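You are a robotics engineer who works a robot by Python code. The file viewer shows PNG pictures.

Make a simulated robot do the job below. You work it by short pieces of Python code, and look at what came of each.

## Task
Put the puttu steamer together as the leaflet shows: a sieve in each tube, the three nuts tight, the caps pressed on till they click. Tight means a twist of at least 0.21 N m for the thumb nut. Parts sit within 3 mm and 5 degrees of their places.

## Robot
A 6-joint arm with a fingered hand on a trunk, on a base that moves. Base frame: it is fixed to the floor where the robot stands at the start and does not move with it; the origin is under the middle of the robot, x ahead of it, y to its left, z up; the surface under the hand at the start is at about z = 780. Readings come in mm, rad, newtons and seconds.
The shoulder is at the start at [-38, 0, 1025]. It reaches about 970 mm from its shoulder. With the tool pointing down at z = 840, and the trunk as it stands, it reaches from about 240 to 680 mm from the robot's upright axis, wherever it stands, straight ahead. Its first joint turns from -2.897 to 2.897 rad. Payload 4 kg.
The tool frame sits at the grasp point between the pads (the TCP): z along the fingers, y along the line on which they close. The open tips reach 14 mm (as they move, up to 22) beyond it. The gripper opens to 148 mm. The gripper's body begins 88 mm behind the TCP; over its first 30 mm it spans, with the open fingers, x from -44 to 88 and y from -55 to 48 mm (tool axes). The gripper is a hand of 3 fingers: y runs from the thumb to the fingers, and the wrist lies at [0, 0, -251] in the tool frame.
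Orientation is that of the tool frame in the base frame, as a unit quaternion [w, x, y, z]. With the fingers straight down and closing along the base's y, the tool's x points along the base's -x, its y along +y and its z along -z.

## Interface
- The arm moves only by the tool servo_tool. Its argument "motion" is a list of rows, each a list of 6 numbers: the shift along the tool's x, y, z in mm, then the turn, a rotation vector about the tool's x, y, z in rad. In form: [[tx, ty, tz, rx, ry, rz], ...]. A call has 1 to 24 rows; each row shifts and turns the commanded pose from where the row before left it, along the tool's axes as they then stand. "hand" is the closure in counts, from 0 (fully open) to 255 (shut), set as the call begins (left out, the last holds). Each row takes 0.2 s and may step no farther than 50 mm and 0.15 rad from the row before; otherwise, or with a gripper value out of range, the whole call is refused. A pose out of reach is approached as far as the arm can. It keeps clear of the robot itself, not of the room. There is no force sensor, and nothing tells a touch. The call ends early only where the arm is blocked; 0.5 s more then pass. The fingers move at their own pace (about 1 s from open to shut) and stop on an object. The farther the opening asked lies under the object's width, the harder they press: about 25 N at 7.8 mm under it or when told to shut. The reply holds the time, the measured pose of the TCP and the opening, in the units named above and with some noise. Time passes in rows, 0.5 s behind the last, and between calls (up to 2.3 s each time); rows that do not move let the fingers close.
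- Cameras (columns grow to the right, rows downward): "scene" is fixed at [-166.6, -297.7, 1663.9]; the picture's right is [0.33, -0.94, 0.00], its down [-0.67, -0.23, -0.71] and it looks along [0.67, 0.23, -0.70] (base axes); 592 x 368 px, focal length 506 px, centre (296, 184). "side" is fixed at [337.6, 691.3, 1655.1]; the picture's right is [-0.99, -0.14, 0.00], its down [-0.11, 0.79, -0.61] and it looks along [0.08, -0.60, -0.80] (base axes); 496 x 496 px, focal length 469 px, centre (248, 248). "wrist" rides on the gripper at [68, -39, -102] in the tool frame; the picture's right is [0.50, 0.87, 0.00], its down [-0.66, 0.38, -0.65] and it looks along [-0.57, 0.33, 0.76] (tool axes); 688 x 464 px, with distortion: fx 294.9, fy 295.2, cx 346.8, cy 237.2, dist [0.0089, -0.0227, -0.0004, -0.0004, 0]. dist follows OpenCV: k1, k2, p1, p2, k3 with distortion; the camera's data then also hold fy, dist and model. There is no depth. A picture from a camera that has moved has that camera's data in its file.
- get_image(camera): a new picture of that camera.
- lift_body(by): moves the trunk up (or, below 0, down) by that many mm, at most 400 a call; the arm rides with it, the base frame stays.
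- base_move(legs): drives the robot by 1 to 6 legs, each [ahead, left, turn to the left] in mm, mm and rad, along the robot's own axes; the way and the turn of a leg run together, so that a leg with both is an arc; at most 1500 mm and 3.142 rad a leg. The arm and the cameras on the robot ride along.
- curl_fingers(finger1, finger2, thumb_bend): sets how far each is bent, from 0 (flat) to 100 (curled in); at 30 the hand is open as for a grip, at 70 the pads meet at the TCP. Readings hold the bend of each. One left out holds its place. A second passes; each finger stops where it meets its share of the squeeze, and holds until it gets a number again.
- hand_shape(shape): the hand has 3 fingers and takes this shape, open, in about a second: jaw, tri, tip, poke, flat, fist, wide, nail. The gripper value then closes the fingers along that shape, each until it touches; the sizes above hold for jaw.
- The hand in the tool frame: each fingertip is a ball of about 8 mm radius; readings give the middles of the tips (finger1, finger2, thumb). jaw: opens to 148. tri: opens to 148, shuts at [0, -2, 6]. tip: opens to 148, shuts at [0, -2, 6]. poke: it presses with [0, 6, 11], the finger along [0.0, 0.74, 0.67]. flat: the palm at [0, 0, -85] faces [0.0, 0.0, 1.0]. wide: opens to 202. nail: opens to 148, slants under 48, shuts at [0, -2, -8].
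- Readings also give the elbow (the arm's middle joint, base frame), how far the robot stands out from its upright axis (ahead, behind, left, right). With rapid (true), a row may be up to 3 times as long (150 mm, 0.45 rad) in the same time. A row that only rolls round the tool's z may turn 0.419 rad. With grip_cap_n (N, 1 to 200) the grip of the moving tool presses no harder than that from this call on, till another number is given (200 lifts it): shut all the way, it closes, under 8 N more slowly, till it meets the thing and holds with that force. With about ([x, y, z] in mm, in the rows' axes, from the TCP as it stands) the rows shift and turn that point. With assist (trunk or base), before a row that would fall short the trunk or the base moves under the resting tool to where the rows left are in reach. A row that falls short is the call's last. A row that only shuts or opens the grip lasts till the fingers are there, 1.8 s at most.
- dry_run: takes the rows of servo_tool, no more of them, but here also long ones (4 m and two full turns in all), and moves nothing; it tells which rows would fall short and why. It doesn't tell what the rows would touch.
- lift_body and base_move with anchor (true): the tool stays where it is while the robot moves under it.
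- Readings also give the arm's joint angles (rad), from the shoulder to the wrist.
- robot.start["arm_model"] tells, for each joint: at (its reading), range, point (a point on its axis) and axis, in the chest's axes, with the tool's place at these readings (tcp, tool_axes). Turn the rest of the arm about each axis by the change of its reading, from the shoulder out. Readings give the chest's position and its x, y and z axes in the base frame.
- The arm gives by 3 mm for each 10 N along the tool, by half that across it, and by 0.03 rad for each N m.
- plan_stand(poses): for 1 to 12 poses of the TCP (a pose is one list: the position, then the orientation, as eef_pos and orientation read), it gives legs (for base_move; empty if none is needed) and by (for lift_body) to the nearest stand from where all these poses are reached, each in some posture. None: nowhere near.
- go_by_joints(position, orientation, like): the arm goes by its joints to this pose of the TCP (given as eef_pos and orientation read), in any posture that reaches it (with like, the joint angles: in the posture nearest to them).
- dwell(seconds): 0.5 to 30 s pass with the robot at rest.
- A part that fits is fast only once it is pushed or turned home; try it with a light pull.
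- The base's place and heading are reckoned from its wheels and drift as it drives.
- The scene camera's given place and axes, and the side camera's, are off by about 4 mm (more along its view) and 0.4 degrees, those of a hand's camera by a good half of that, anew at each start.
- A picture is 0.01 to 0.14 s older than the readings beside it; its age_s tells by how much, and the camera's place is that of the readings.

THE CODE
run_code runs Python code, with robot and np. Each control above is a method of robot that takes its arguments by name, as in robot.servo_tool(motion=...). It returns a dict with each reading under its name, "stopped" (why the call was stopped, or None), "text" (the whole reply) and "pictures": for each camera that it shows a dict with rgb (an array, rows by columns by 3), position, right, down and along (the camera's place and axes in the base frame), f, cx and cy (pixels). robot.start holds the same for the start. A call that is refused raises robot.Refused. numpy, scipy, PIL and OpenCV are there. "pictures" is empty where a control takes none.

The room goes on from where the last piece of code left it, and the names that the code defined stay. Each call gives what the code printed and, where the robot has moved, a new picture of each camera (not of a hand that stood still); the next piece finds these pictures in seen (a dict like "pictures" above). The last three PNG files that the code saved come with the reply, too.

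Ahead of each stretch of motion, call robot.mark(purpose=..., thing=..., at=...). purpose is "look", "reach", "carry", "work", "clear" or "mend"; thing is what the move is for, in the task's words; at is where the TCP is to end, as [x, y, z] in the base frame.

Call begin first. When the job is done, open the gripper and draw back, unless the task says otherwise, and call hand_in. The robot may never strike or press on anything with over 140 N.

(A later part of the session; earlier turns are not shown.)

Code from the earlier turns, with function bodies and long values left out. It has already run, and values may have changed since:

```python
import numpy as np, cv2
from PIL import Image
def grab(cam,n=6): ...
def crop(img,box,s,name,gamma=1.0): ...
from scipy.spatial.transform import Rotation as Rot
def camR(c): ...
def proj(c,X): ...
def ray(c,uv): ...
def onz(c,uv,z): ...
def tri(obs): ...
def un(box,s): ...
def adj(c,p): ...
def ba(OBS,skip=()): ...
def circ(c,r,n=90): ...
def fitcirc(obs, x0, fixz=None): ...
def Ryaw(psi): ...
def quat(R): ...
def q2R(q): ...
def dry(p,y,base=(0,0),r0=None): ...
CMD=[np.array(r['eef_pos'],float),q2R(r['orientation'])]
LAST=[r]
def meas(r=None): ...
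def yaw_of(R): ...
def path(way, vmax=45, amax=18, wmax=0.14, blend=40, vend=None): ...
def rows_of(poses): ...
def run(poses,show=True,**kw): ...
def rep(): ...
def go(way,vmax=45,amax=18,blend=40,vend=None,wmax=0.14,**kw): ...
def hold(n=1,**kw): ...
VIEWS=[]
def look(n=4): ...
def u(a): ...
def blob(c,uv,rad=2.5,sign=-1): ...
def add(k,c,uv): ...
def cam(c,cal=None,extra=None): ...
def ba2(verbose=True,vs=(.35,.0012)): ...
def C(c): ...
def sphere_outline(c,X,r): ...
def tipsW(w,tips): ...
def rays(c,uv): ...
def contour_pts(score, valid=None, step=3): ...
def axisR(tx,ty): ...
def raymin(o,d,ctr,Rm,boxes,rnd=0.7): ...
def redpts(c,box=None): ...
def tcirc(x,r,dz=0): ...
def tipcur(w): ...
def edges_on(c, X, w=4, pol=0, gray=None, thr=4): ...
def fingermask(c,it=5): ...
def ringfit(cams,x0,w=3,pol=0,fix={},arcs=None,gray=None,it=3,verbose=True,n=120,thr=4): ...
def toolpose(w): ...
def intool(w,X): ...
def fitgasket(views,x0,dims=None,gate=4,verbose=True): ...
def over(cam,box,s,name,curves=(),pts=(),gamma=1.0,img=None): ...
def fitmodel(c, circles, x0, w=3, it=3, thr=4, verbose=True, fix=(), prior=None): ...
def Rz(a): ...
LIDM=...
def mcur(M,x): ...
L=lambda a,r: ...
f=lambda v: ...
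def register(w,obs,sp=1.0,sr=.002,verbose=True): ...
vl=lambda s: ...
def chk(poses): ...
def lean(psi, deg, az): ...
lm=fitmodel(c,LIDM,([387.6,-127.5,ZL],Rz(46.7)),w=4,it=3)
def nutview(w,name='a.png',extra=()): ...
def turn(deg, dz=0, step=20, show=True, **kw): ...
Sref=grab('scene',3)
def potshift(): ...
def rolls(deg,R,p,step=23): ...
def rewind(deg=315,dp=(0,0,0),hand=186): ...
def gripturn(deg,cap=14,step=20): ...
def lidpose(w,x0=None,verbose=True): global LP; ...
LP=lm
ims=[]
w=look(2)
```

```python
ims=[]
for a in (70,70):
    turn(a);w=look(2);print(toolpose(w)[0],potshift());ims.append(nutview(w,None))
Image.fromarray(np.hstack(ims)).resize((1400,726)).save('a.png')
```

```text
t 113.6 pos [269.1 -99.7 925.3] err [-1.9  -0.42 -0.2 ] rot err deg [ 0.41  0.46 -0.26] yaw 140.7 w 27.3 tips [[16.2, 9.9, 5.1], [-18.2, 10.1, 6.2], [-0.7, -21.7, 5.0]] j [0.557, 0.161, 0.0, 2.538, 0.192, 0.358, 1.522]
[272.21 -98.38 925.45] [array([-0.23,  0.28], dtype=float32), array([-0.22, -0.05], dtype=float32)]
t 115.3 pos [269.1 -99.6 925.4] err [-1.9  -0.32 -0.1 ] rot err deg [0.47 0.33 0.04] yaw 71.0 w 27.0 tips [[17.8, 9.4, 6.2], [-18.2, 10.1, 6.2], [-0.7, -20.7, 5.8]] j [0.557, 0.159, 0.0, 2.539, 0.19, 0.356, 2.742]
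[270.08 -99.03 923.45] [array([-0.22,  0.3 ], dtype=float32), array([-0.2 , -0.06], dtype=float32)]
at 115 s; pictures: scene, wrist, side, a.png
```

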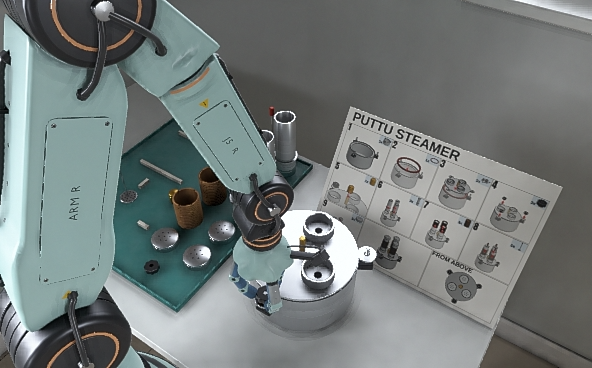

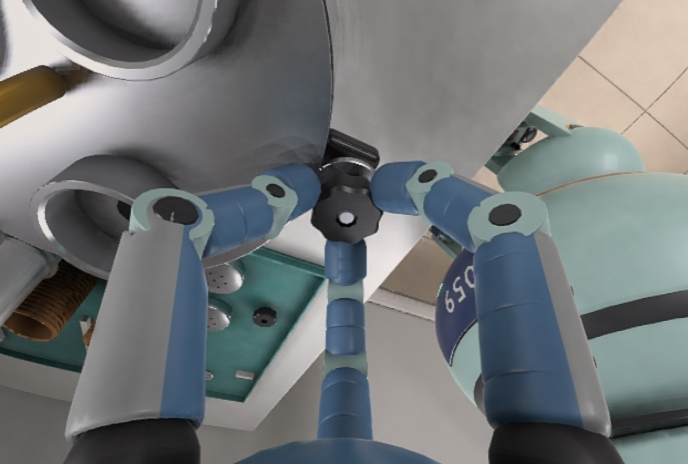

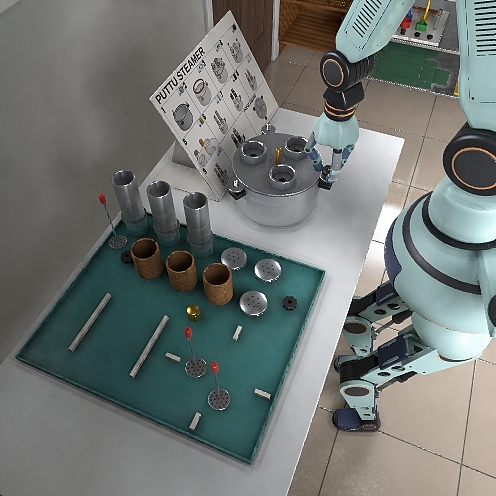

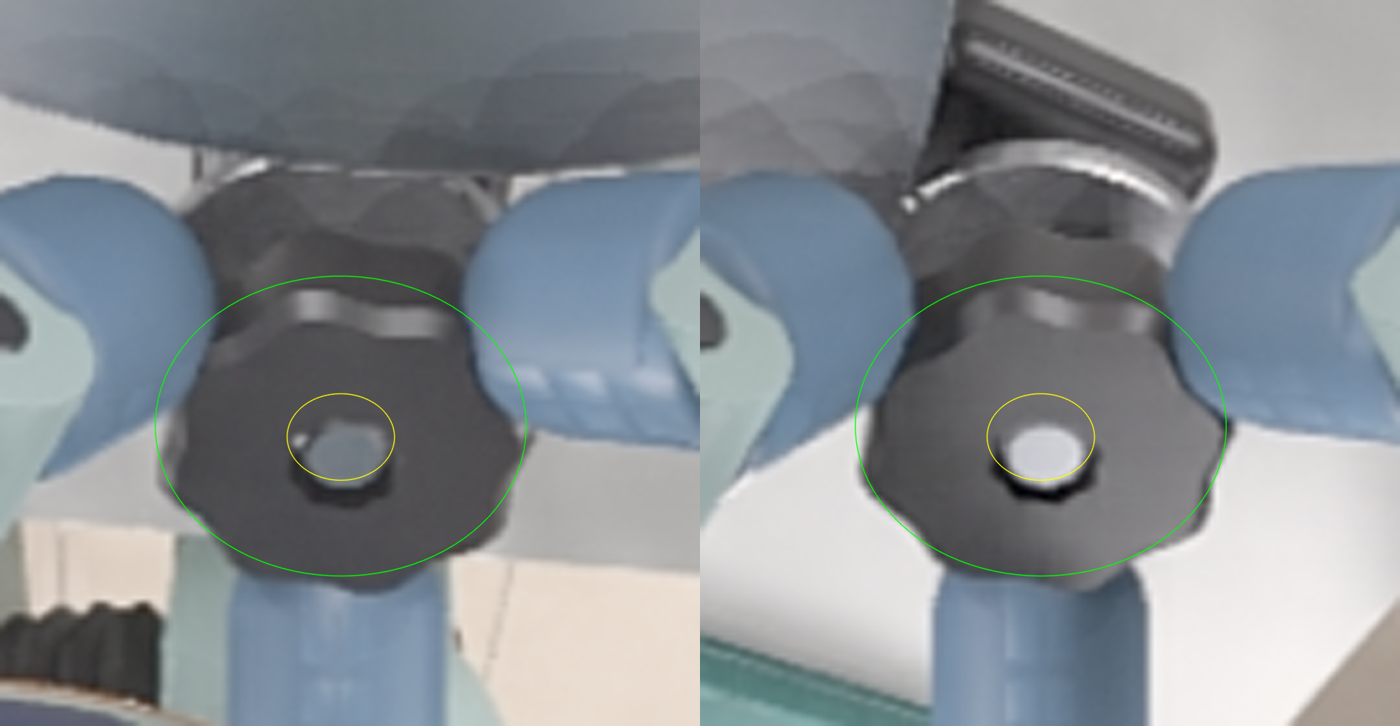

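```python
rewind(322,(0.3,0,-1))
ims=[]
gripturn(50);w=look(2);print(toolpose(w)[0],potshift());ims.append(nutview(w,None))
turn(55);w=look(2);print(toolpose(w)[0],potshift());ims.append(nutview(w,None))
Image.fromarray(np.hstack(ims)).resize((1400,726)).save('a.png')
```

```text
t 120.5 pos [270.1 -99.2 925.8] err [-1.2   0.08  1.3 ] rot err deg [ 0.34  0.46 -0.01] yaw 33.0 w 39.5 tips [[24.0, 13.8, 5.9], [-25.3, 13.6, 5.4], [0.6, -27.8, 6.0]] j [0.552, 0.161, 0.0, 2.538, 0.183, 0.356, -2.864]
t 122.7 pos [ 270.5 -100.4  922.9] err [-0.8  -1.12 -1.6 ] rot err deg [ 0.03  0.23 -0.25] yaw -17.2 w 25.9 tips [[18.6, 11.2, 6.7], [-17.2, 9.5, 6.3], [0.0, -20.1, 4.8]] j [0.553, 0.162, 0.0, 2.539, 0.183, 0.347, -1.991]
[ 272.39 -100.37  924.35] [array([-0.23,  0.3 ], dtype=float32), array([-0.17, -0.1 ], dtype=float32)]
t 124.2 pos [ 270.8 -100.7  923.4] err [-0.5  -1.42 -1.1 ] rot err deg [ 0.07  0.09 -0.02] yaw -72.0 w 26.0 tips [[18.2, 9.7, 6.8], [-17.0, 8.8, 4.9], [0.0, -20.1, 4.8]] j [0.557, 0.162, 0.0, 2.539, 0.19, 0.347, -1.042]
[ 270.97 -100.57  924.17] [array([-0.37,  0.35], dtype=float32), array([-0.55,  0.04], dtype=float32)]
at 124 s; pictures: scene, wrist, side, a.png
```

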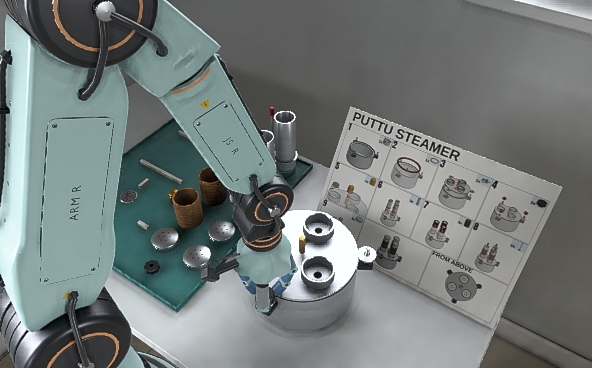

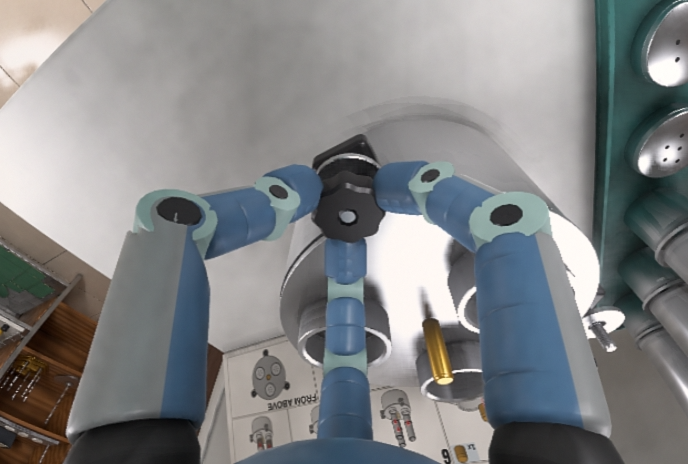

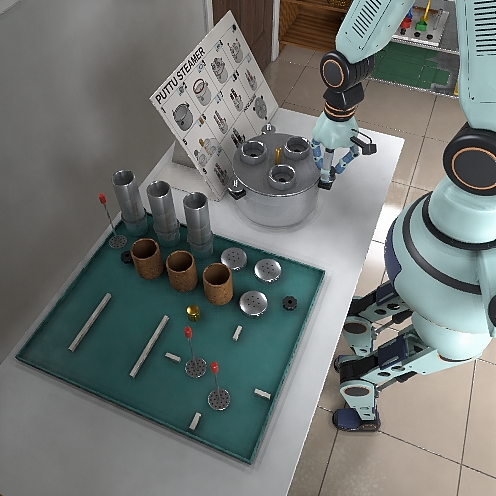

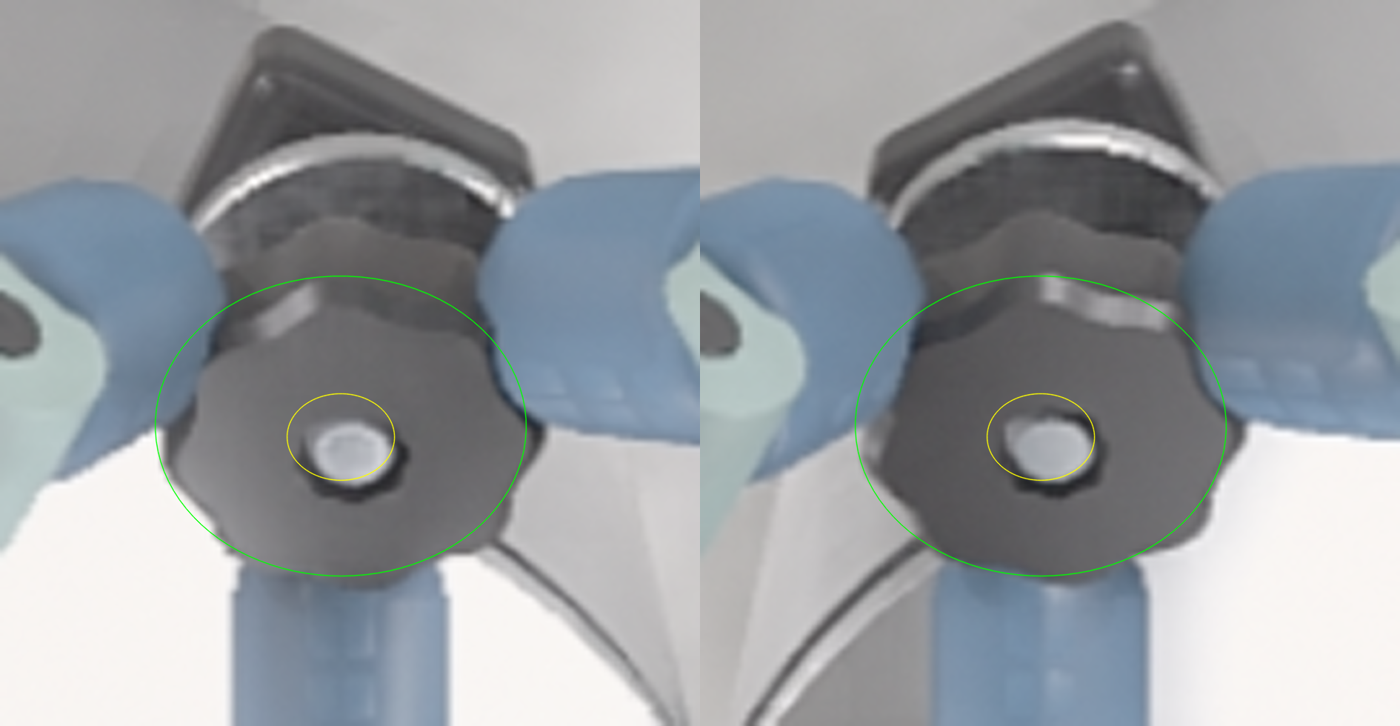

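```python
from scipy.optimize import minimize
def nutphase(w,draw=None):
    c=C(w);p,R=toolpose(w);im=w['rgb'].astype(np.float32)
    g=np.log(im.mean(2)+15);g=cv2.GaussianBlur(g,(0,0),.6)
    th=np.radians(np.r_[np.arange(62,128,2.5),np.arange(172,238,2.5)]);thb=np.radians(np.arange(-58,-1,2.5));tho=np.radians(np.arange(70,232,5))
    def pts(v,off):
        dx,dy,z,ph=v;o=[]
        for t,zz,r0,am in ((th,z+.8,14.9,.85),(thb,z+11,14.9,.85),(tho,z,4.45,.18)):
            r=r0+am*np.cos(8*(t-np.radians(ph)))+off*(1 if r0>5 else .8)
            o.append(np.c_[dx+r*np.cos(t),dy+r*np.sin(t),0*t+zz])
        return proj(c,p+np.vstack(o)@R.T).astype(np.float32)
    def sc(v):
        a=pts(v,-.35);b=pts(v,.35)
        d=cv2.remap(g,b[None,:,0],b[None,:,1],cv2.INTER_CUBIC)-cv2.remap(g,a[None,:,0],a[None,:,1],cv2.INTER_CUBIC)
        return -np.sqrt(np.clip(d,0,.5)+.003).sum()+.15*(v[2]-1)**2
    best=None
    for ph in range(-75,-30,9):
        for dx,dy in ((0,0),(0,1.5),(-1.3,0.7),(1,.5)):
            r=minimize(sc,[dx,dy,1,ph],method='Nelder-Mead',options=dict(initial_simplex=np.array([dx,dy,1,ph])+np.vstack([np.zeros(4),np.diag([.6,.6,1,4])]),xatol=.05,fatol=.02))
            if best is None or r.fun<best.fun:best=r
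    v=best.x;v[3]=(v[3]+30+22.5)%45-22.5
    return v,best.fun
for w in VIEWS[-18:]:
    v,s=nutphase(w);print('%.0f'%yaw_of(toolpose(w)[1]),v,'%.1f'%s)
```

```text
35 [ 0.18  0.8   1.08 -6.46] -59.0
35 [ 0.02  0.9   1.26 -6.03] -58.6
35 [-0.7   1.16  2.1  -4.25] -57.0
35 [-1.05  1.27  1.62 -4.  ] -57.4
-65 [-1.72  1.56  2.57 -4.53] -56.9
-177 [-1.01  1.85  2.08 -4.84] -55.6
71 [-0.25  1.33  1.5  -7.73] -65.7
26 [-1.41  0.51  0.36 -3.94] -58.4
-79 [-1.21  1.2   0.8  -9.57] -55.4
-104 [-1.27  1.13  1.17 -7.79] -51.8
160 [ 0.12  0.6  -0.96 -7.52] -55.3
66 [  0.04   1.02   0.16 -11.24] -63.4
-79 [ -1.71   1.58   0.79 -12.46] -54.6
-149 [ -1.74   1.76   1.23 -11.51] -55.0
141 [ -0.     0.4   -1.29 -10.92] -57.6
71 [ -0.67   0.96   0.27 -13.74] -62.0
-17 [-0.18  1.3  -0.02 -7.13] -54.9
-72 [-0.47  1.64  1.19 -6.59] -56.1
at 124 s; pictures: none, as the robot has not moved
```

```python
def tighten(step=32,maxj=2.93,ph0=None):
    ph0=nutphase(VIEWS[-1])[0][3] if ph0 is None else ph0;s0=potshift()[0];tot=0
    while LAST[0]['joint angles'][6]+np.radians(12)<maxj:
        a=min(step,np.degrees(maxj-LAST[0]['joint angles'][6]))
        turn(a,show=False);tot+=a;w=look(2);v,_=nutphase(w);s=potshift()[0]
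        lag=(v[3]-ph0+38)%45-38
        p,R=meas();ye=np.degrees(Rot.from_matrix(R@CMD[1].T).as_rotvec())[2];ye2=np.degrees(Rot.from_matrix(toolpose(w)[1]@CMD[1].T).as_rotvec())[2]
        print('turned %.0f lag %.1f'%(tot,lag),v[:3],'pot',None if s is None else s-s0,'yaw err %.2f %.2f'%(ye,ye2),'z %.1f'%p[2],LAST[0]['fingertips'])
        if abs(lag)>5 or s is None or np.abs(s-s0).max()>.6:return True
    return False
print(tighten())
Image.fromarray(np.hstack([nutview(w,None) for w in VIEWS[-2:]])).resize((1400,726)).save('a.png')
```

```text
turned 32 lag 0.1 [-0.48  1.57  1.47] pot [-0.28  0.21] yaw err -0.38 -0.33 z 924.2 [[18.9, 10.4, 5.4], [-17.0, 8.8, 4.9], [0.0, -20.1, 4.8]]
turned 64 lag -0.3 [-0.23  1.29  1.27] pot [-0.43  0.26] yaw err -0.31 -0.32 z 924.6 [[18.9, 10.4, 5.4], [-17.0, 8.8, 4.9], [0.0, -20.1, 4.8]]
turned 96 lag -0.9 [-0.43  1.48  1.38] pot [-0.19  0.04] yaw err -0.07 -0.27 z 924.7 [[17.9, 10.2, 6.5], [-16.5, 8.5, 6.1], [0.0, -20.1, 4.8]]
turned 128 lag 0.0 [ 0.74  0.81 -0.35] pot [ 0.41 -0.31] yaw err -0.39 -0.33 z 924.4 [[18.0, 10.2, 5.7], [-16.5, 8.5, 6.1], [0.0, -20.1, 4.8]]
turned 160 lag -0.2 [ 1.37  0.62 -1.01] pot [ 0.55 -0.46] yaw err -0.36 -0.23 z 924.2 [[18.0, 10.2, 5.7], [-16.8, 9.8, 6.4], [0.0, -20.1, 4.8]]
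turned 192 lag -1.5 [0.89 1.22 0.52] pot [ 0.6 -0.5] yaw err 0.00 -0.05 z 924.2 [[19.2, 10.5, 5.8], [-17.0, 10.2, 5.9], [-0.8, -19.9, 5.5]]
True
at 131 s; pictures: scene, wrist, side, a.png
```

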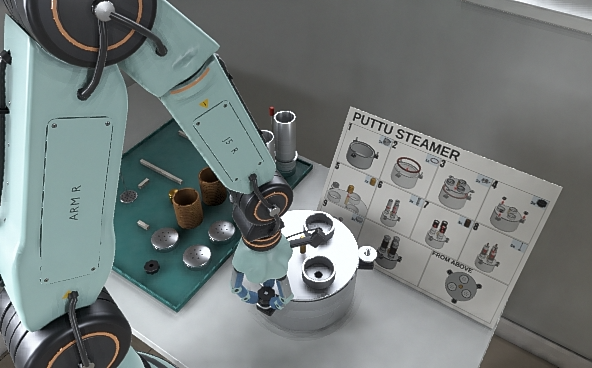

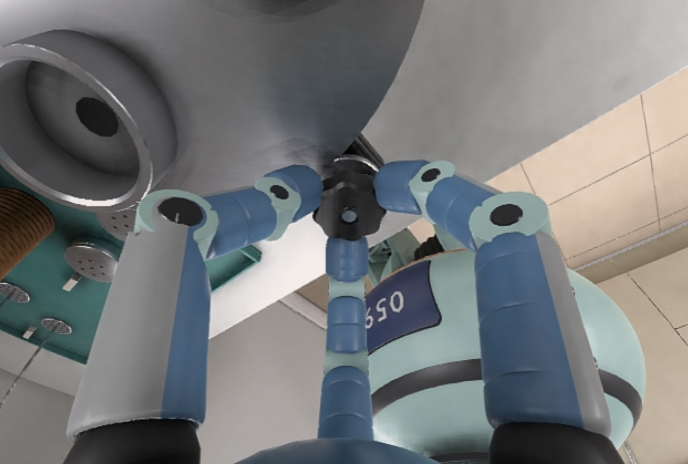

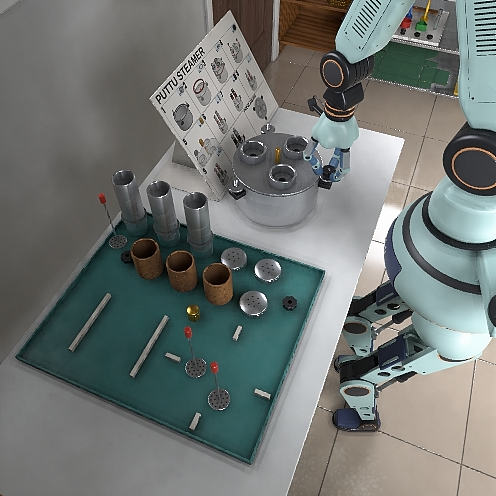

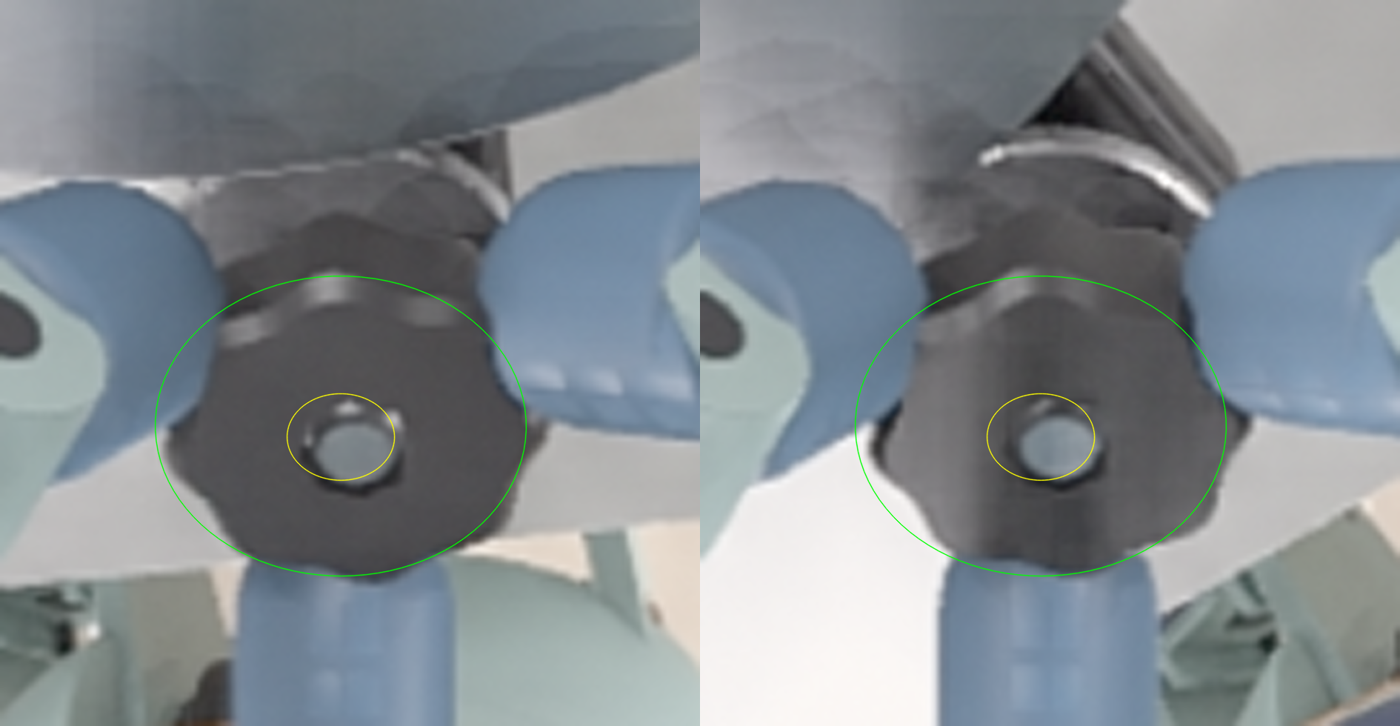

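```python
def tighten(step=32,maxj=2.93,ph0=None,potlim=1.5):
    ph0=nutphase(VIEWS[-1])[0][3] if ph0 is None else ph0;s0=potshift()[0];tot=0
    while LAST[0]['joint angles'][6]+np.radians(12)<maxj:
        a=min(step,np.degrees(maxj-LAST[0]['joint angles'][6]))
        turn(a,show=False);tot+=a;w=look(2);v,_=nutphase(w);s=potshift()[0]
        lag=(v[3]-ph0+38)%45-38
        p,R=meas();ye=np.degrees(Rot.from_matrix(R@CMD[1].T).as_rotvec())[2];ye2=np.degrees(Rot.from_matrix(toolpose(w)[1]@CMD[1].T).as_rotvec())[2]
        print('turned %.0f lag %.1f'%(tot,lag),v[:3],'pot',None if s is None else s-s0,'yaw err %.2f %.2f'%(ye,ye2),'z %.1f'%p[2],LAST[0]['fingertips'])
        if abs(lag)>5 or s is None or np.abs(s-s0).max()>potlim:return True
    return False
if not tighten(36):
    rewind(322,(0,0,-.7));w=look(2);v,_=nutphase(w);print(v)
Image.fromarray(np.hstack([nutview(w,None) for w in VIEWS[-2:]])).resize((1400,726)).save('a.png')
```

```text
turned 36 lag -0.2 [-0.03  1.17  1.97] pot [ 0.02 -0.  ] yaw err -0.30 -0.22 z 924.9 [[18.4, 10.8, 6.3], [-17.0, 8.2, 5.5], [-0.8, -19.9, 5.5]]
t 136.5 pos [270.5 -99.8 924.7] err [-0.8  -0.52  0.9 ] rot err deg [-0.07  0.34 -0.16] yaw 22.1 w 40.4 tips [[24.1, 14.2, 6.2], [-23.5, 14.4, 5.9], [0.2, -27.6, 6.0]] j [0.553, 0.159, 0.0, 2.541, 0.18, 0.349, -2.672]
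[-0.66 -0.32  1.83  0.11]
at 137 s; pictures: scene, wrist, side, a.png
```

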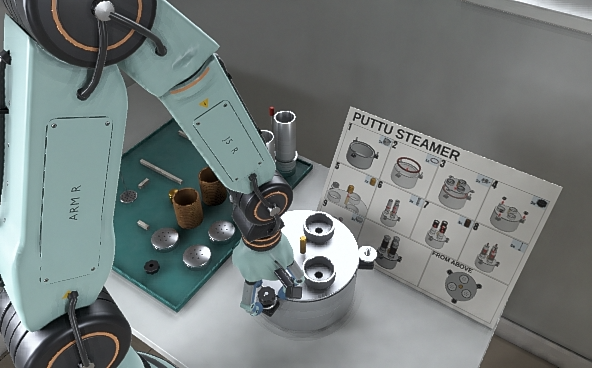

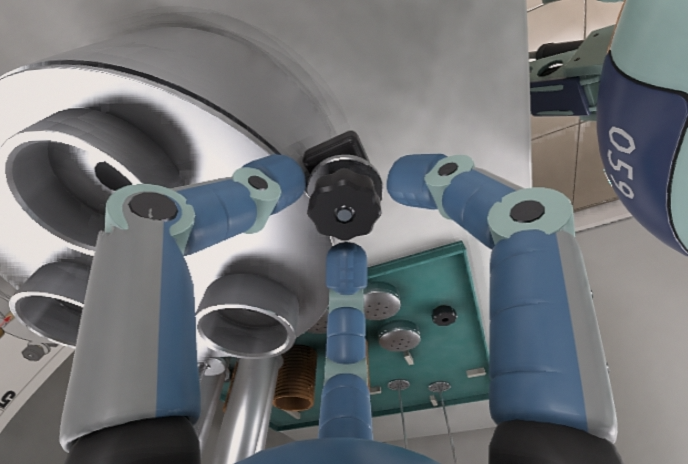

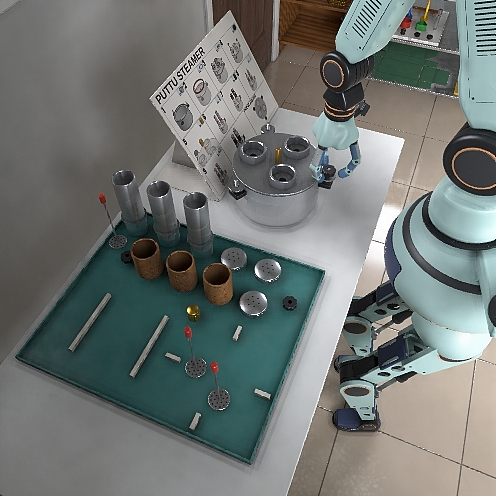

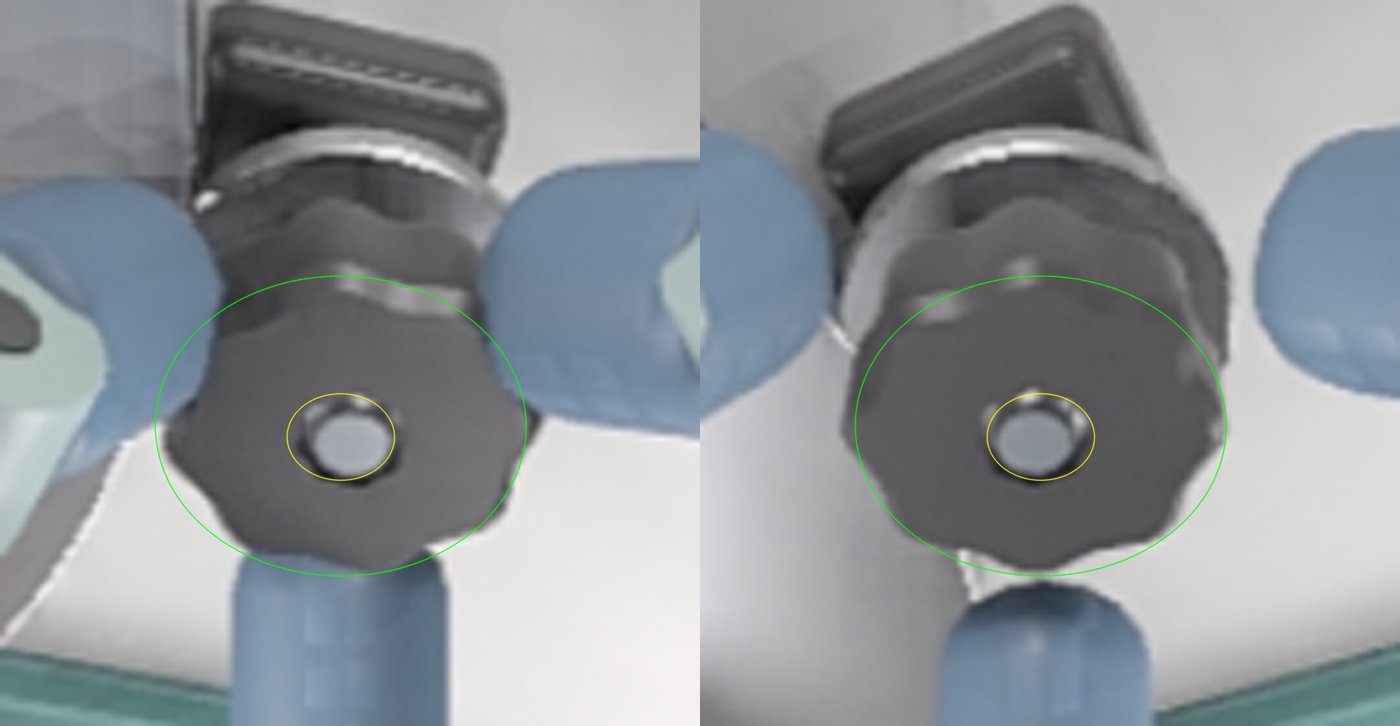

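```python
p,R=CMD[0].copy(),CMD[1].copy()
run([(p+[0,0,-.8],R)],show=False)
gripturn(30);w=look(2);v,_=nutphase(w);print(v,potshift()[0])
if abs(v[3])<6: print(tighten(32))
Image.fromarray(np.hstack([nutview(w,None) for w in VIEWS[-2:]])).resize((1400,726)).save('a.png')
```

```text
t 139.1 pos [ 271.8 -101.3  922.4] err [ 0.5  -2.02 -0.6 ] rot err deg [ 0.02  0.23 -0.1 ] yaw -7.8 w 26.6 tips [[16.8, 10.4, 5.5], [-16.1, 9.8, 6.9], [0.2, -21.2, 6.0]] j [0.553, 0.166, 0.0, 2.539, 0.185, 0.342, -2.155]
[-0.61 -0.08  0.33 -0.6 ] [ 0.26 -0.1 ]
turned 32 lag 2.0 [-0.65 -0.71 -0.03] pot [-0.05  0.03] yaw err 0.07 0.02 z 922.5 [[16.7, 10.1, 4.4], [-17.4, 9.5, 5.8], [-0.2, -22.5, 5.6]]
turned 64 lag 1.5 [-1.27  0.02  0.97] pot [-0.28  0.51] yaw err -0.07 0.04 z 922.4 [[16.7, 10.1, 4.4], [-17.2, 9.6, 6.6], [-0.2, -22.5, 5.6]]
turned 96 lag -0.3 [-1.58 -0.17  1.46] pot [-0.37  0.65] yaw err 0.05 0.09 z 922.3 [[16.7, 10.1, 4.4], [-16.6, 9.5, 5.0], [-0.2, -22.5, 5.6]]
turned 128 lag 1.7 [-1.67 -0.05  1.27] pot [-0.63  1.08] yaw err 0.00 0.03 z 922.4 [[16.7, 10.1, 4.4], [-16.6, 9.5, 5.0], [-0.2, -22.5, 5.6]]
turned 160 lag 1.8 [-1.95 -0.17  1.59] pot [-0.78  1.17] yaw err -0.13 -0.05 z 922.7 [[16.8, 9.8, 5.2], [-16.6, 9.5, 5.0], [-0.2, -22.5, 5.6]]
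turned 192 lag 0.7 [-2.43 -0.08  2.36] pot [-0.58  1.12] yaw err -0.23 -0.20 z 922.3 [[16.8, 9.8, 5.2], [-16.6, 9.5, 5.0], [-0.2, -22.5, 5.6]]
turned 224 lag -0.3 [ 0.54 -1.85 -1.73] pot [-0.37  0.78] yaw err 0.00 -0.14 z 922.3 [[16.8, 9.8, 5.2], [-16.6, 9.5, 5.0], [-0.2, -22.5, 5.6]]
turned 256 lag -3.1 [ 0.44 -1.17 -1.2 ] pot [0.18 0.21] yaw err -0.14 -0.23 z 922.5 [[17.6, 9.1, 5.5], [-16.6, 9.5, 5.0], [-0.2, -22.5, 5.6]]
turned 288 lag -5.4 [-2.61  0.85  2.96] pot [0.83 0.16] yaw err -0.14 -0.06 z 921.4 [[17.9, 9.3, 6.1], [-16.6, 9.5, 5.0], [-0.2, -22.5, 5.6]]
True
at 148 s; pictures: scene, wrist, side, a.png
```

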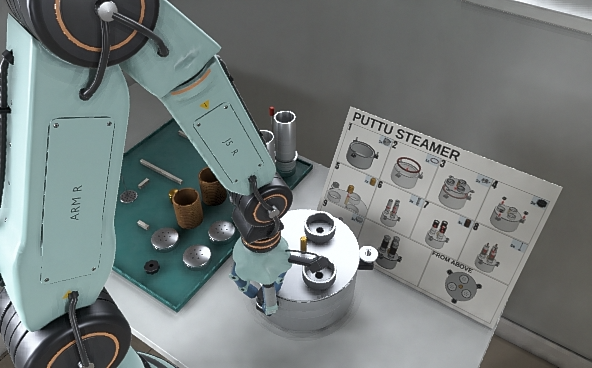

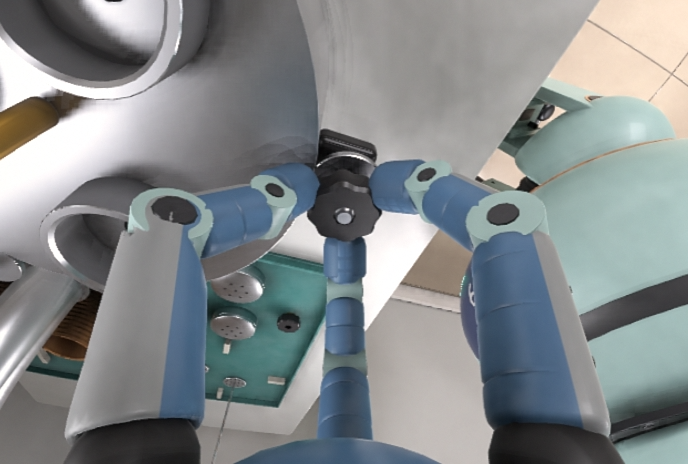

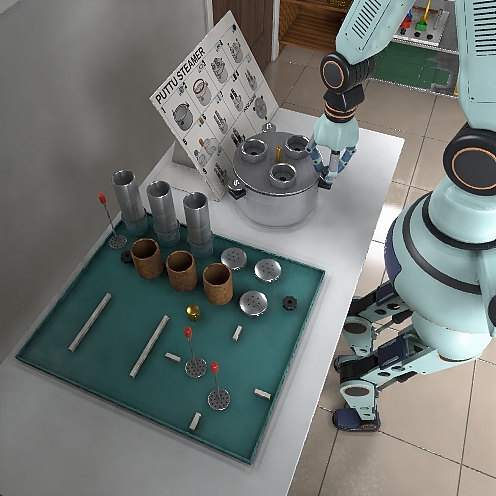

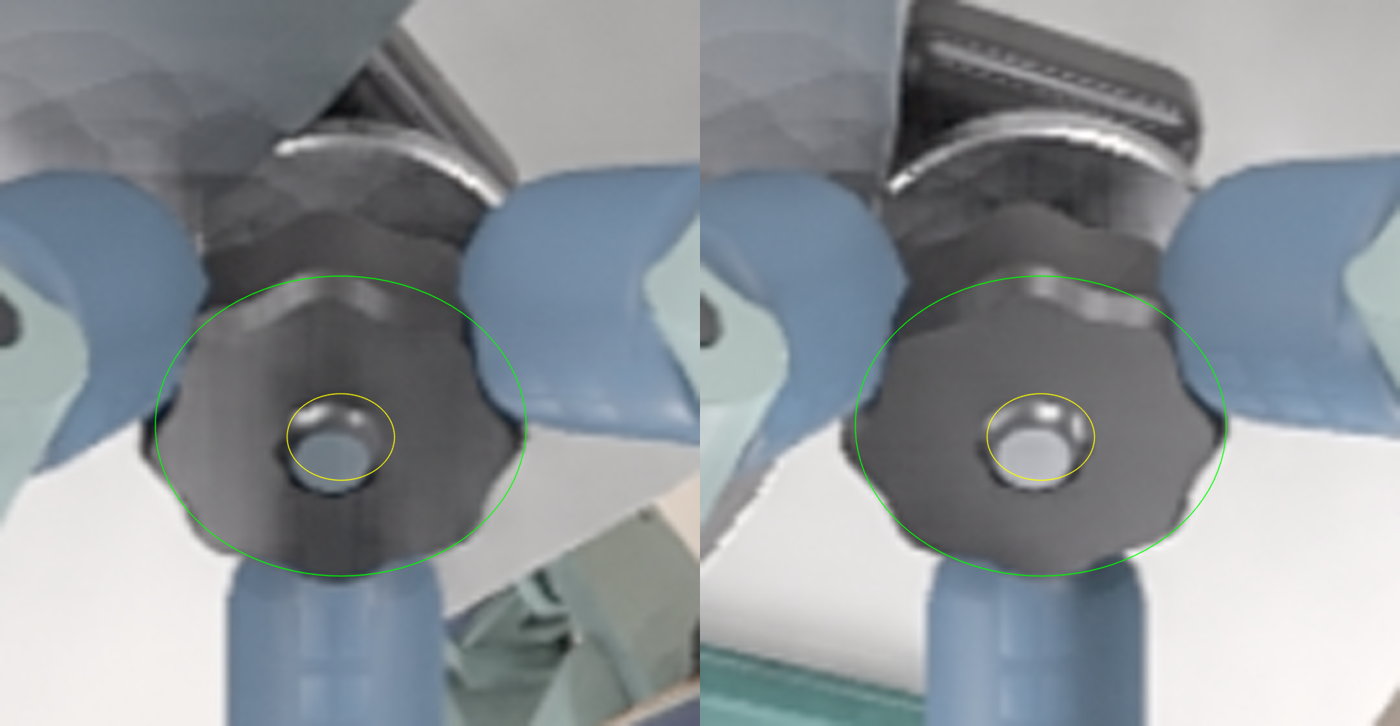

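```python
rewind(320,(0,0,0));w=look(2);v0,_=nutphase(w);print(v0,potshift()[0]);lidpose(w)
gripturn(20);w=look(2);v,_=nutphase(w);print(v,potshift()[0]);lidpose(w)
if abs(v[3]-v0[3])<5: print(tighten(20,ph0=v0[3]))
lidpose(VIEWS[-1])
Image.fromarray(np.hstack([nutview(w,None) for w in VIEWS[-2:]])).resize((1400,726)).save('a.png')
```

```text
t 152.1 pos [ 271.1 -100.3  922.6] err [-0.2  -1.02 -0.4 ] rot err deg [0.38 0.43 0.04] yaw 24.3 w 40.8 tips [[25.0, 13.8, 6.3], [-23.9, 13.9, 5.4], [0.2, -27.9, 6.7]] j [0.553, 0.168, 0.0, 2.538, 0.188, 0.347, -2.723]
[-3.14  2.14  3.44  0.78] [ 1.37 -0.47]
fit [ 390.24 -127.81  909.33] tilt [-1.4 -1.4] yaw 45.94 n 219 med 0.55
t 153.6 pos [ 271.6 -100.7  922.1] err [ 0.3  -1.42 -0.9 ] rot err deg [ 0.23  0.01 -0.06] yaw 4.2 w 27.6 tips [[19.3, 8.3, 5.0], [-16.6, 10.7, 5.3], [-0.4, -19.6, 5.4]] j [0.555, 0.168, 0.0, 2.541, 0.202, 0.34, -2.386]
[-1.51  1.48  1.28 -6.68] [1.17 0.06]
fit [ 389.46 -126.73  909.39] tilt [-1.34 -0.71] yaw 45.32 n 253 med 0.57
fit [ 389.4  -126.82  909.59] tilt [-1.25 -0.55] yaw 45.35 n 252 med 0.56
at 154 s; pictures: scene, wrist, side, a.png
```

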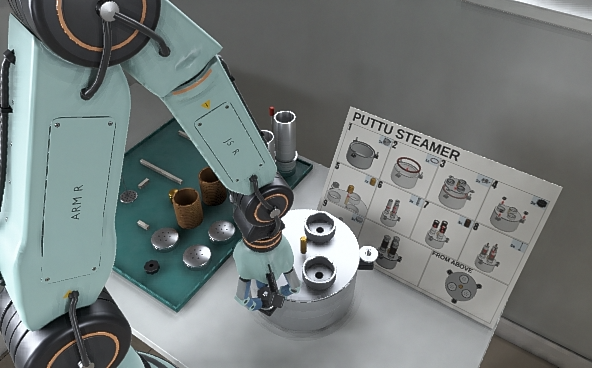

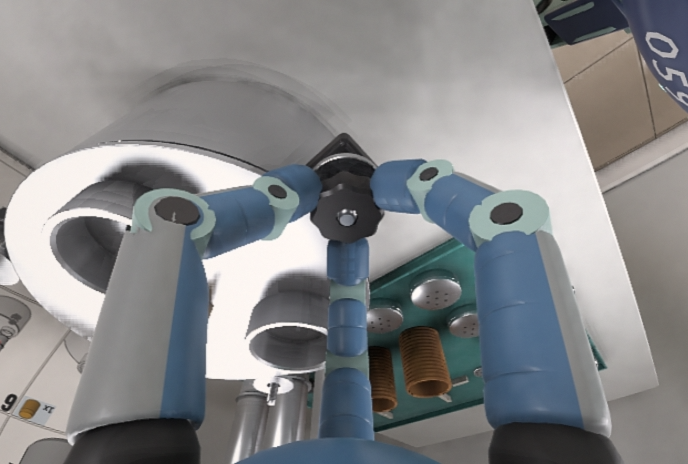

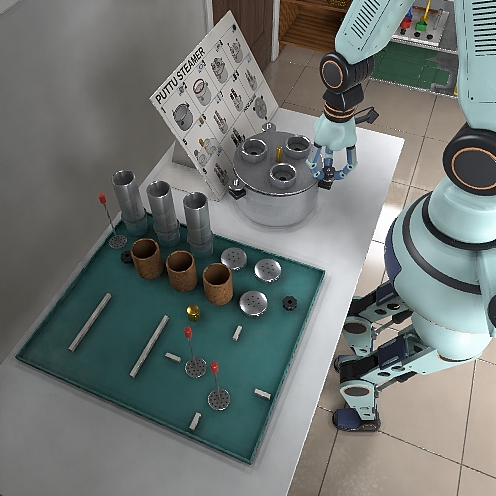

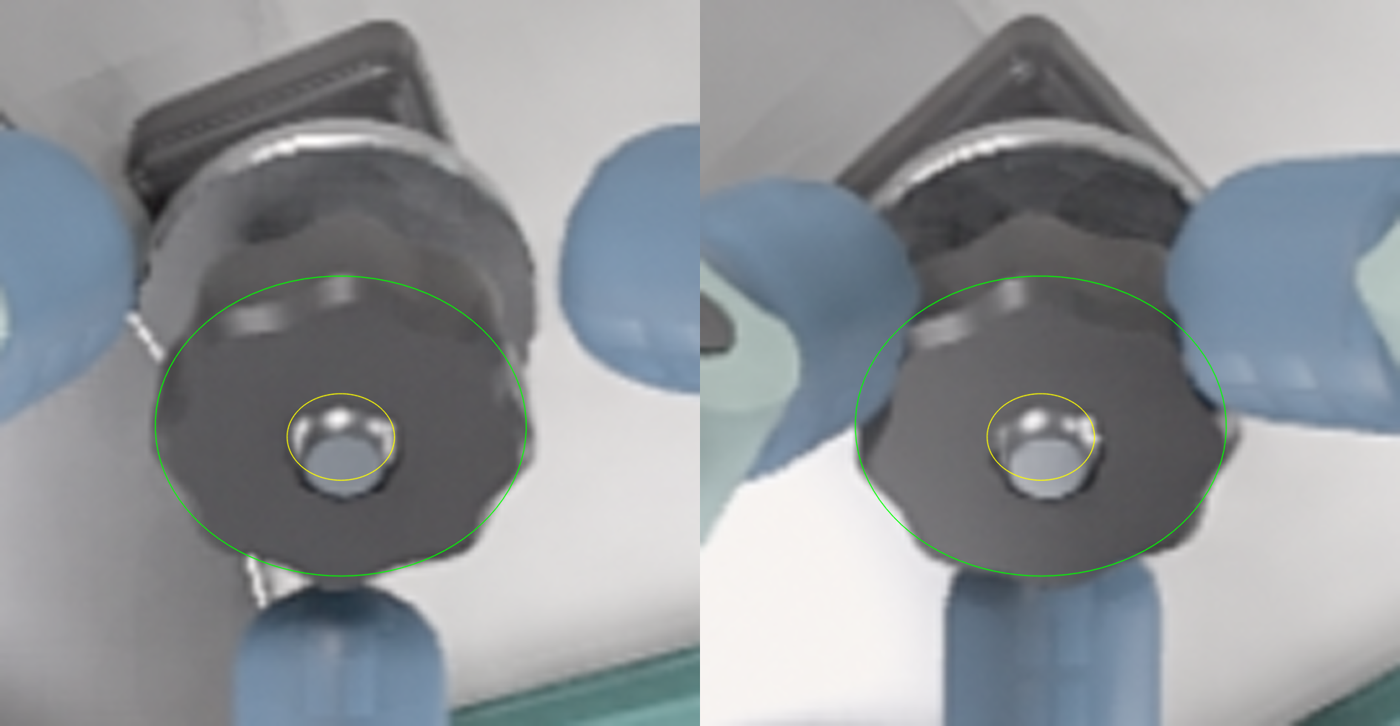

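```python
Sn=grab('scene',6);Sn['name']='scene';Dn=grab('side',6);Dn['name']='side'
fitmodel([C(Sn),C(Dn)],LIDM,LP,w=1.6,it=3);fitmodel([C(Sref)],LIDM,lm,w=1.6,it=3);fitmodel([C(Sn)],LIDM,LP,w=1.6,it=3)
a1=over(C(Sref),(290,195,385,300),7,None);a2=over(C(Sn),(290,195,385,300),7,None)
Image.fromarray(np.hstack([a1,a2])).save('a.png')
crop(Dn,(215,110,345,235),9,'b.png')
over(C(VIEWS[-1]),(0,100,400,420),3.4,'c.png',mcur(LIDM,LP),gamma=1.3);
```

```text
fit [ 387.78 -129.82  909.66] tilt [-1.09 -1.39] yaw 44.92 n 1185 med 0.48
fit [ 387.47 -127.67  906.55] tilt [-0.5  -0.77] yaw 46.46 n 570 med 0.50
fit [ 378.52 -130.98  921.73] tilt [-0.47  0.  ] yaw 45.44 n 571 med 0.40
at 154 s; pictures: a.png, b.png, c.png
```

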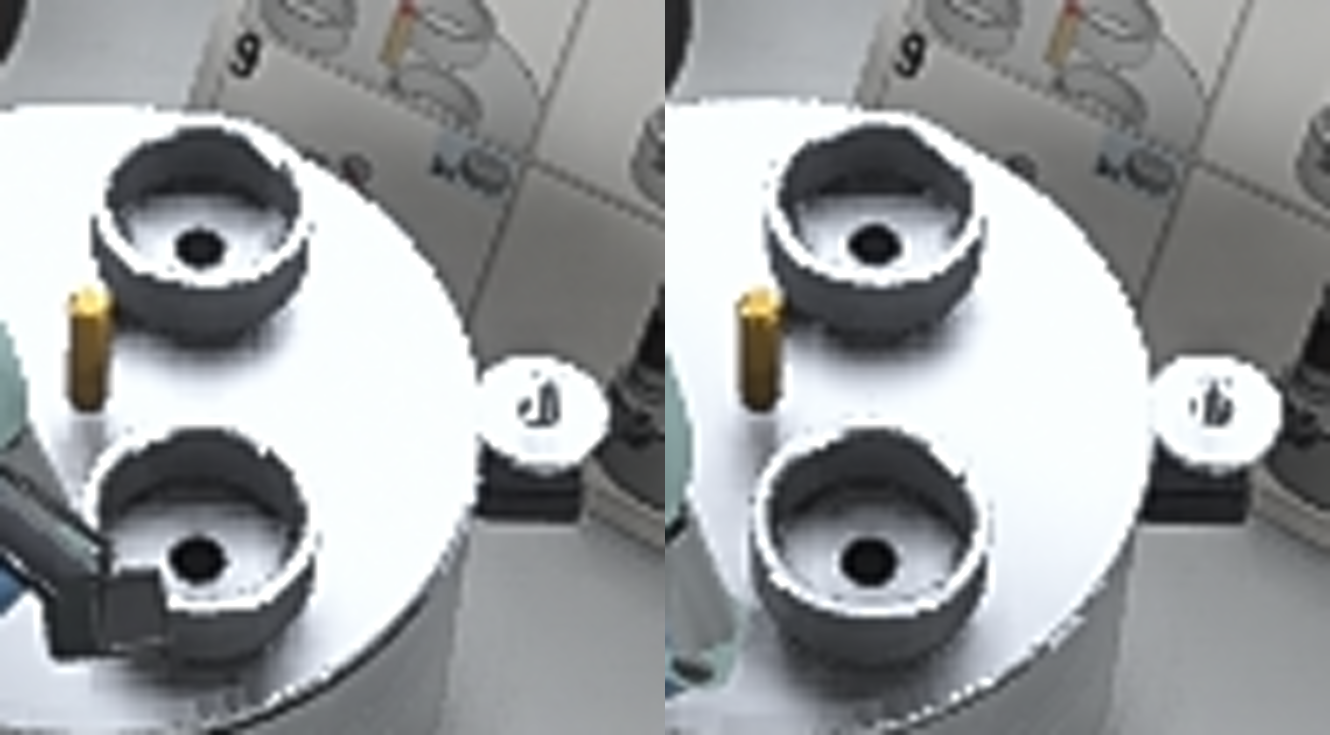

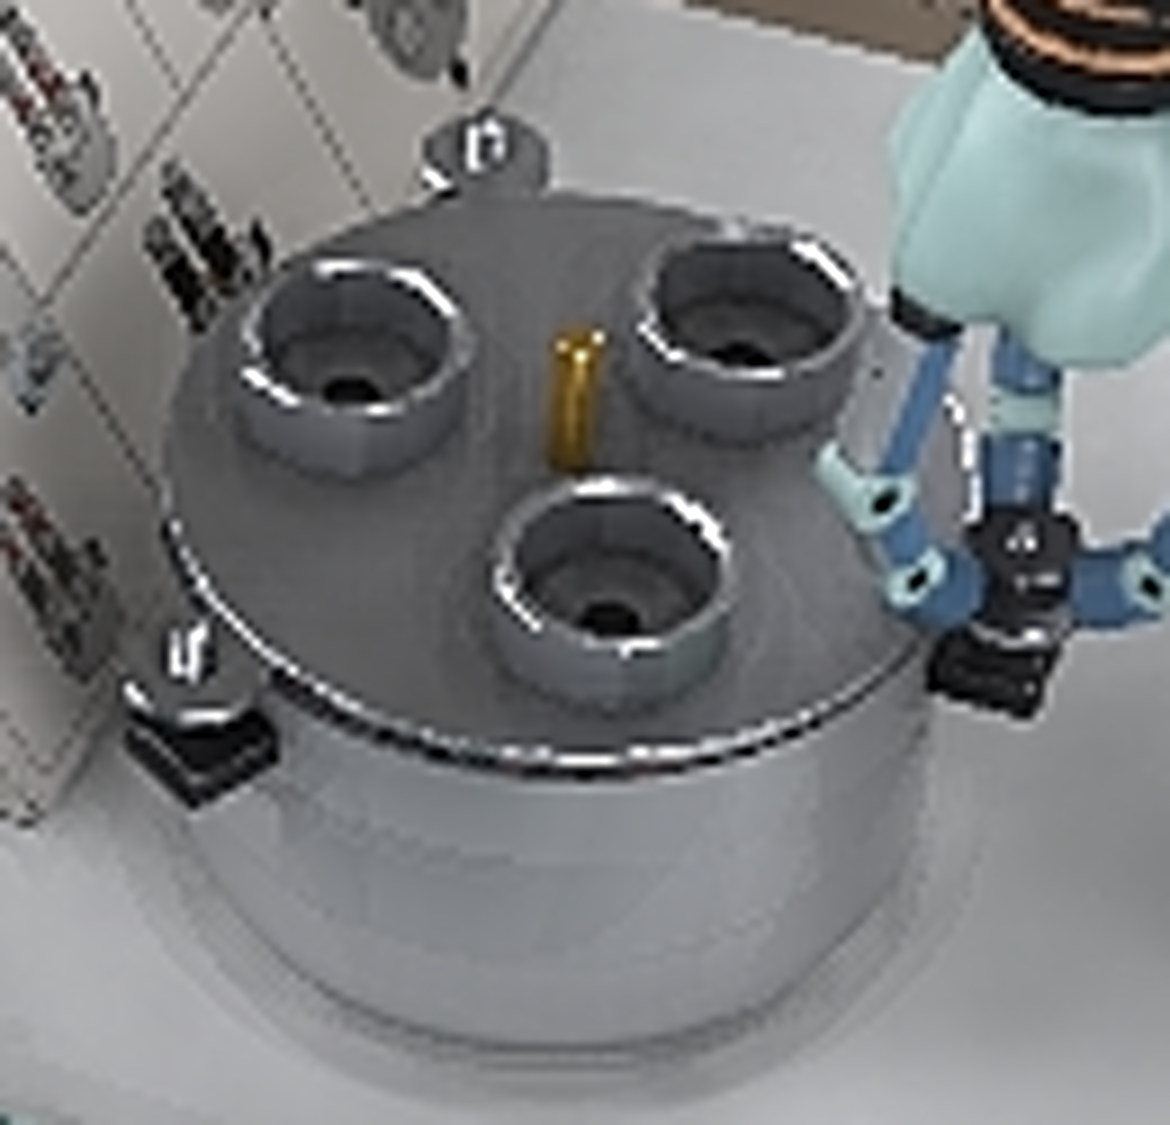

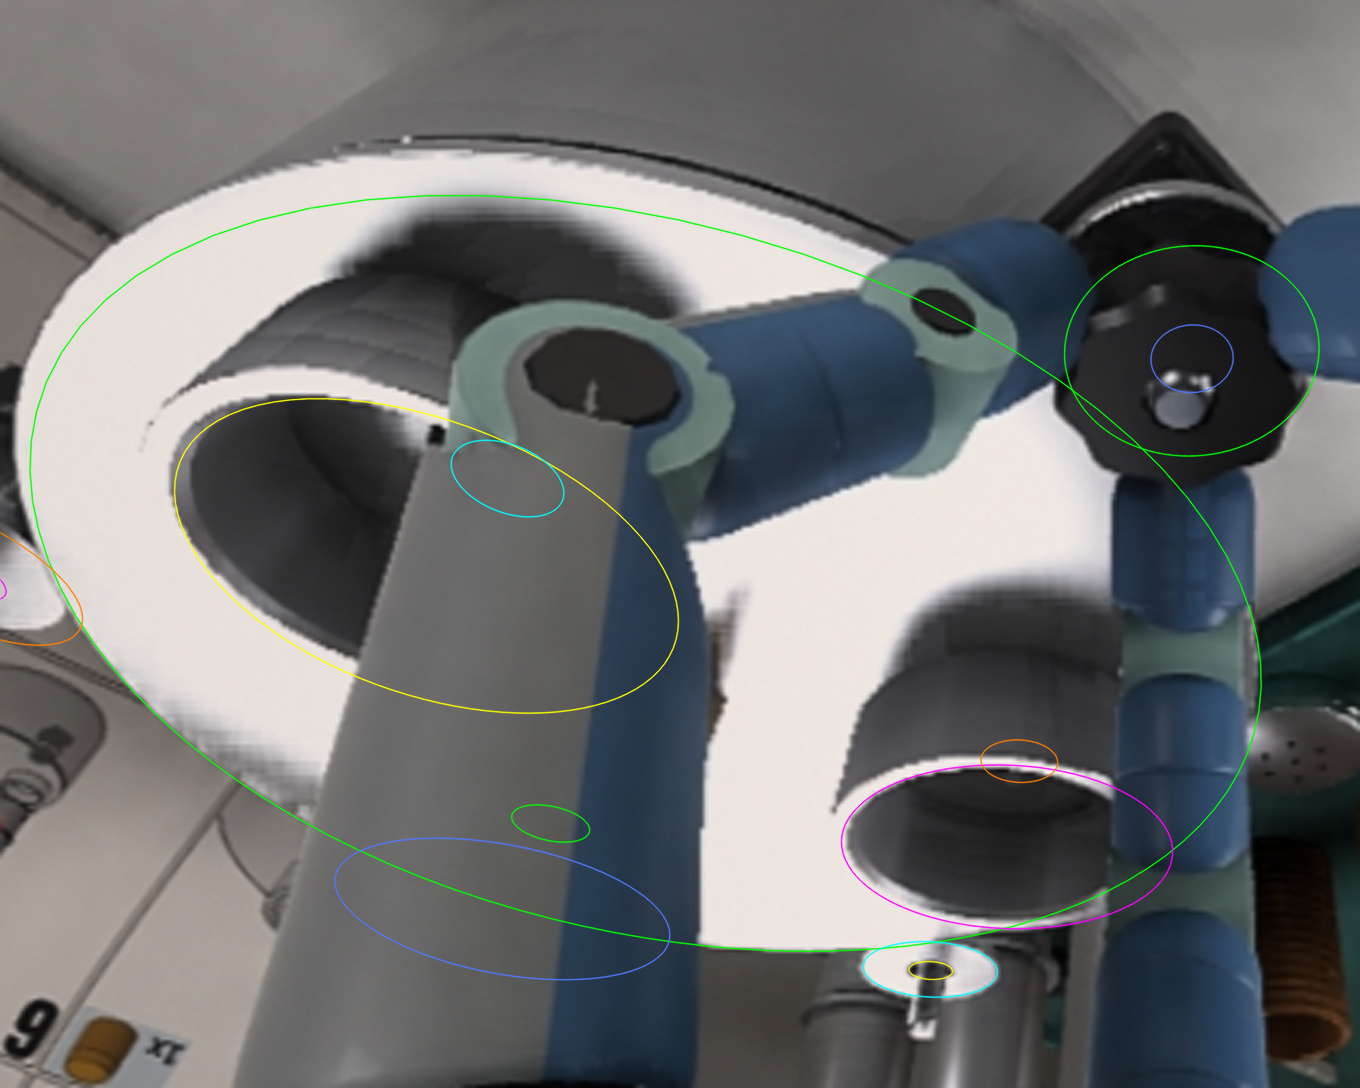

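```python
print(LP[0],LP[1]);w=VIEWS[-1];print(toolpose(w)[0],w['position'],meas()[0])
lugc=LP[0]+LP[1]@L(120,120.3);print(lugc,proj(C(w),lugc),intool(w,lugc))
w2=VIEWS[-2];print(toolpose(w2)[0])
l0=(np.array([389,-129,908.]),Rz(45.5))
over(C(w),(0,100,400,420),3.4,'a.png',mcur(LIDM,l0),gamma=1.3);
over(C(w2),(0,100,400,420),3.4,'b.png',mcur(LIDM,l0),gamma=1.3);
```

```text
[ 389.4  -126.82  909.59] [[ 0.7  -0.71 -0.01]
 [ 0.71  0.7   0.02]
 [-0.01 -0.02  1.  ]]
[ 271.53 -100.25  921.22] [ 207.2 -144.6 1023.4] [ 271.6 -100.7  922.1]
[273.03 -96.41 907.82] [[350.13 205.29]] [-1.81  3.67 13.41]
[ 271.86 -100.13  921.16]
at 154 s; pictures: a.png, b.png
```

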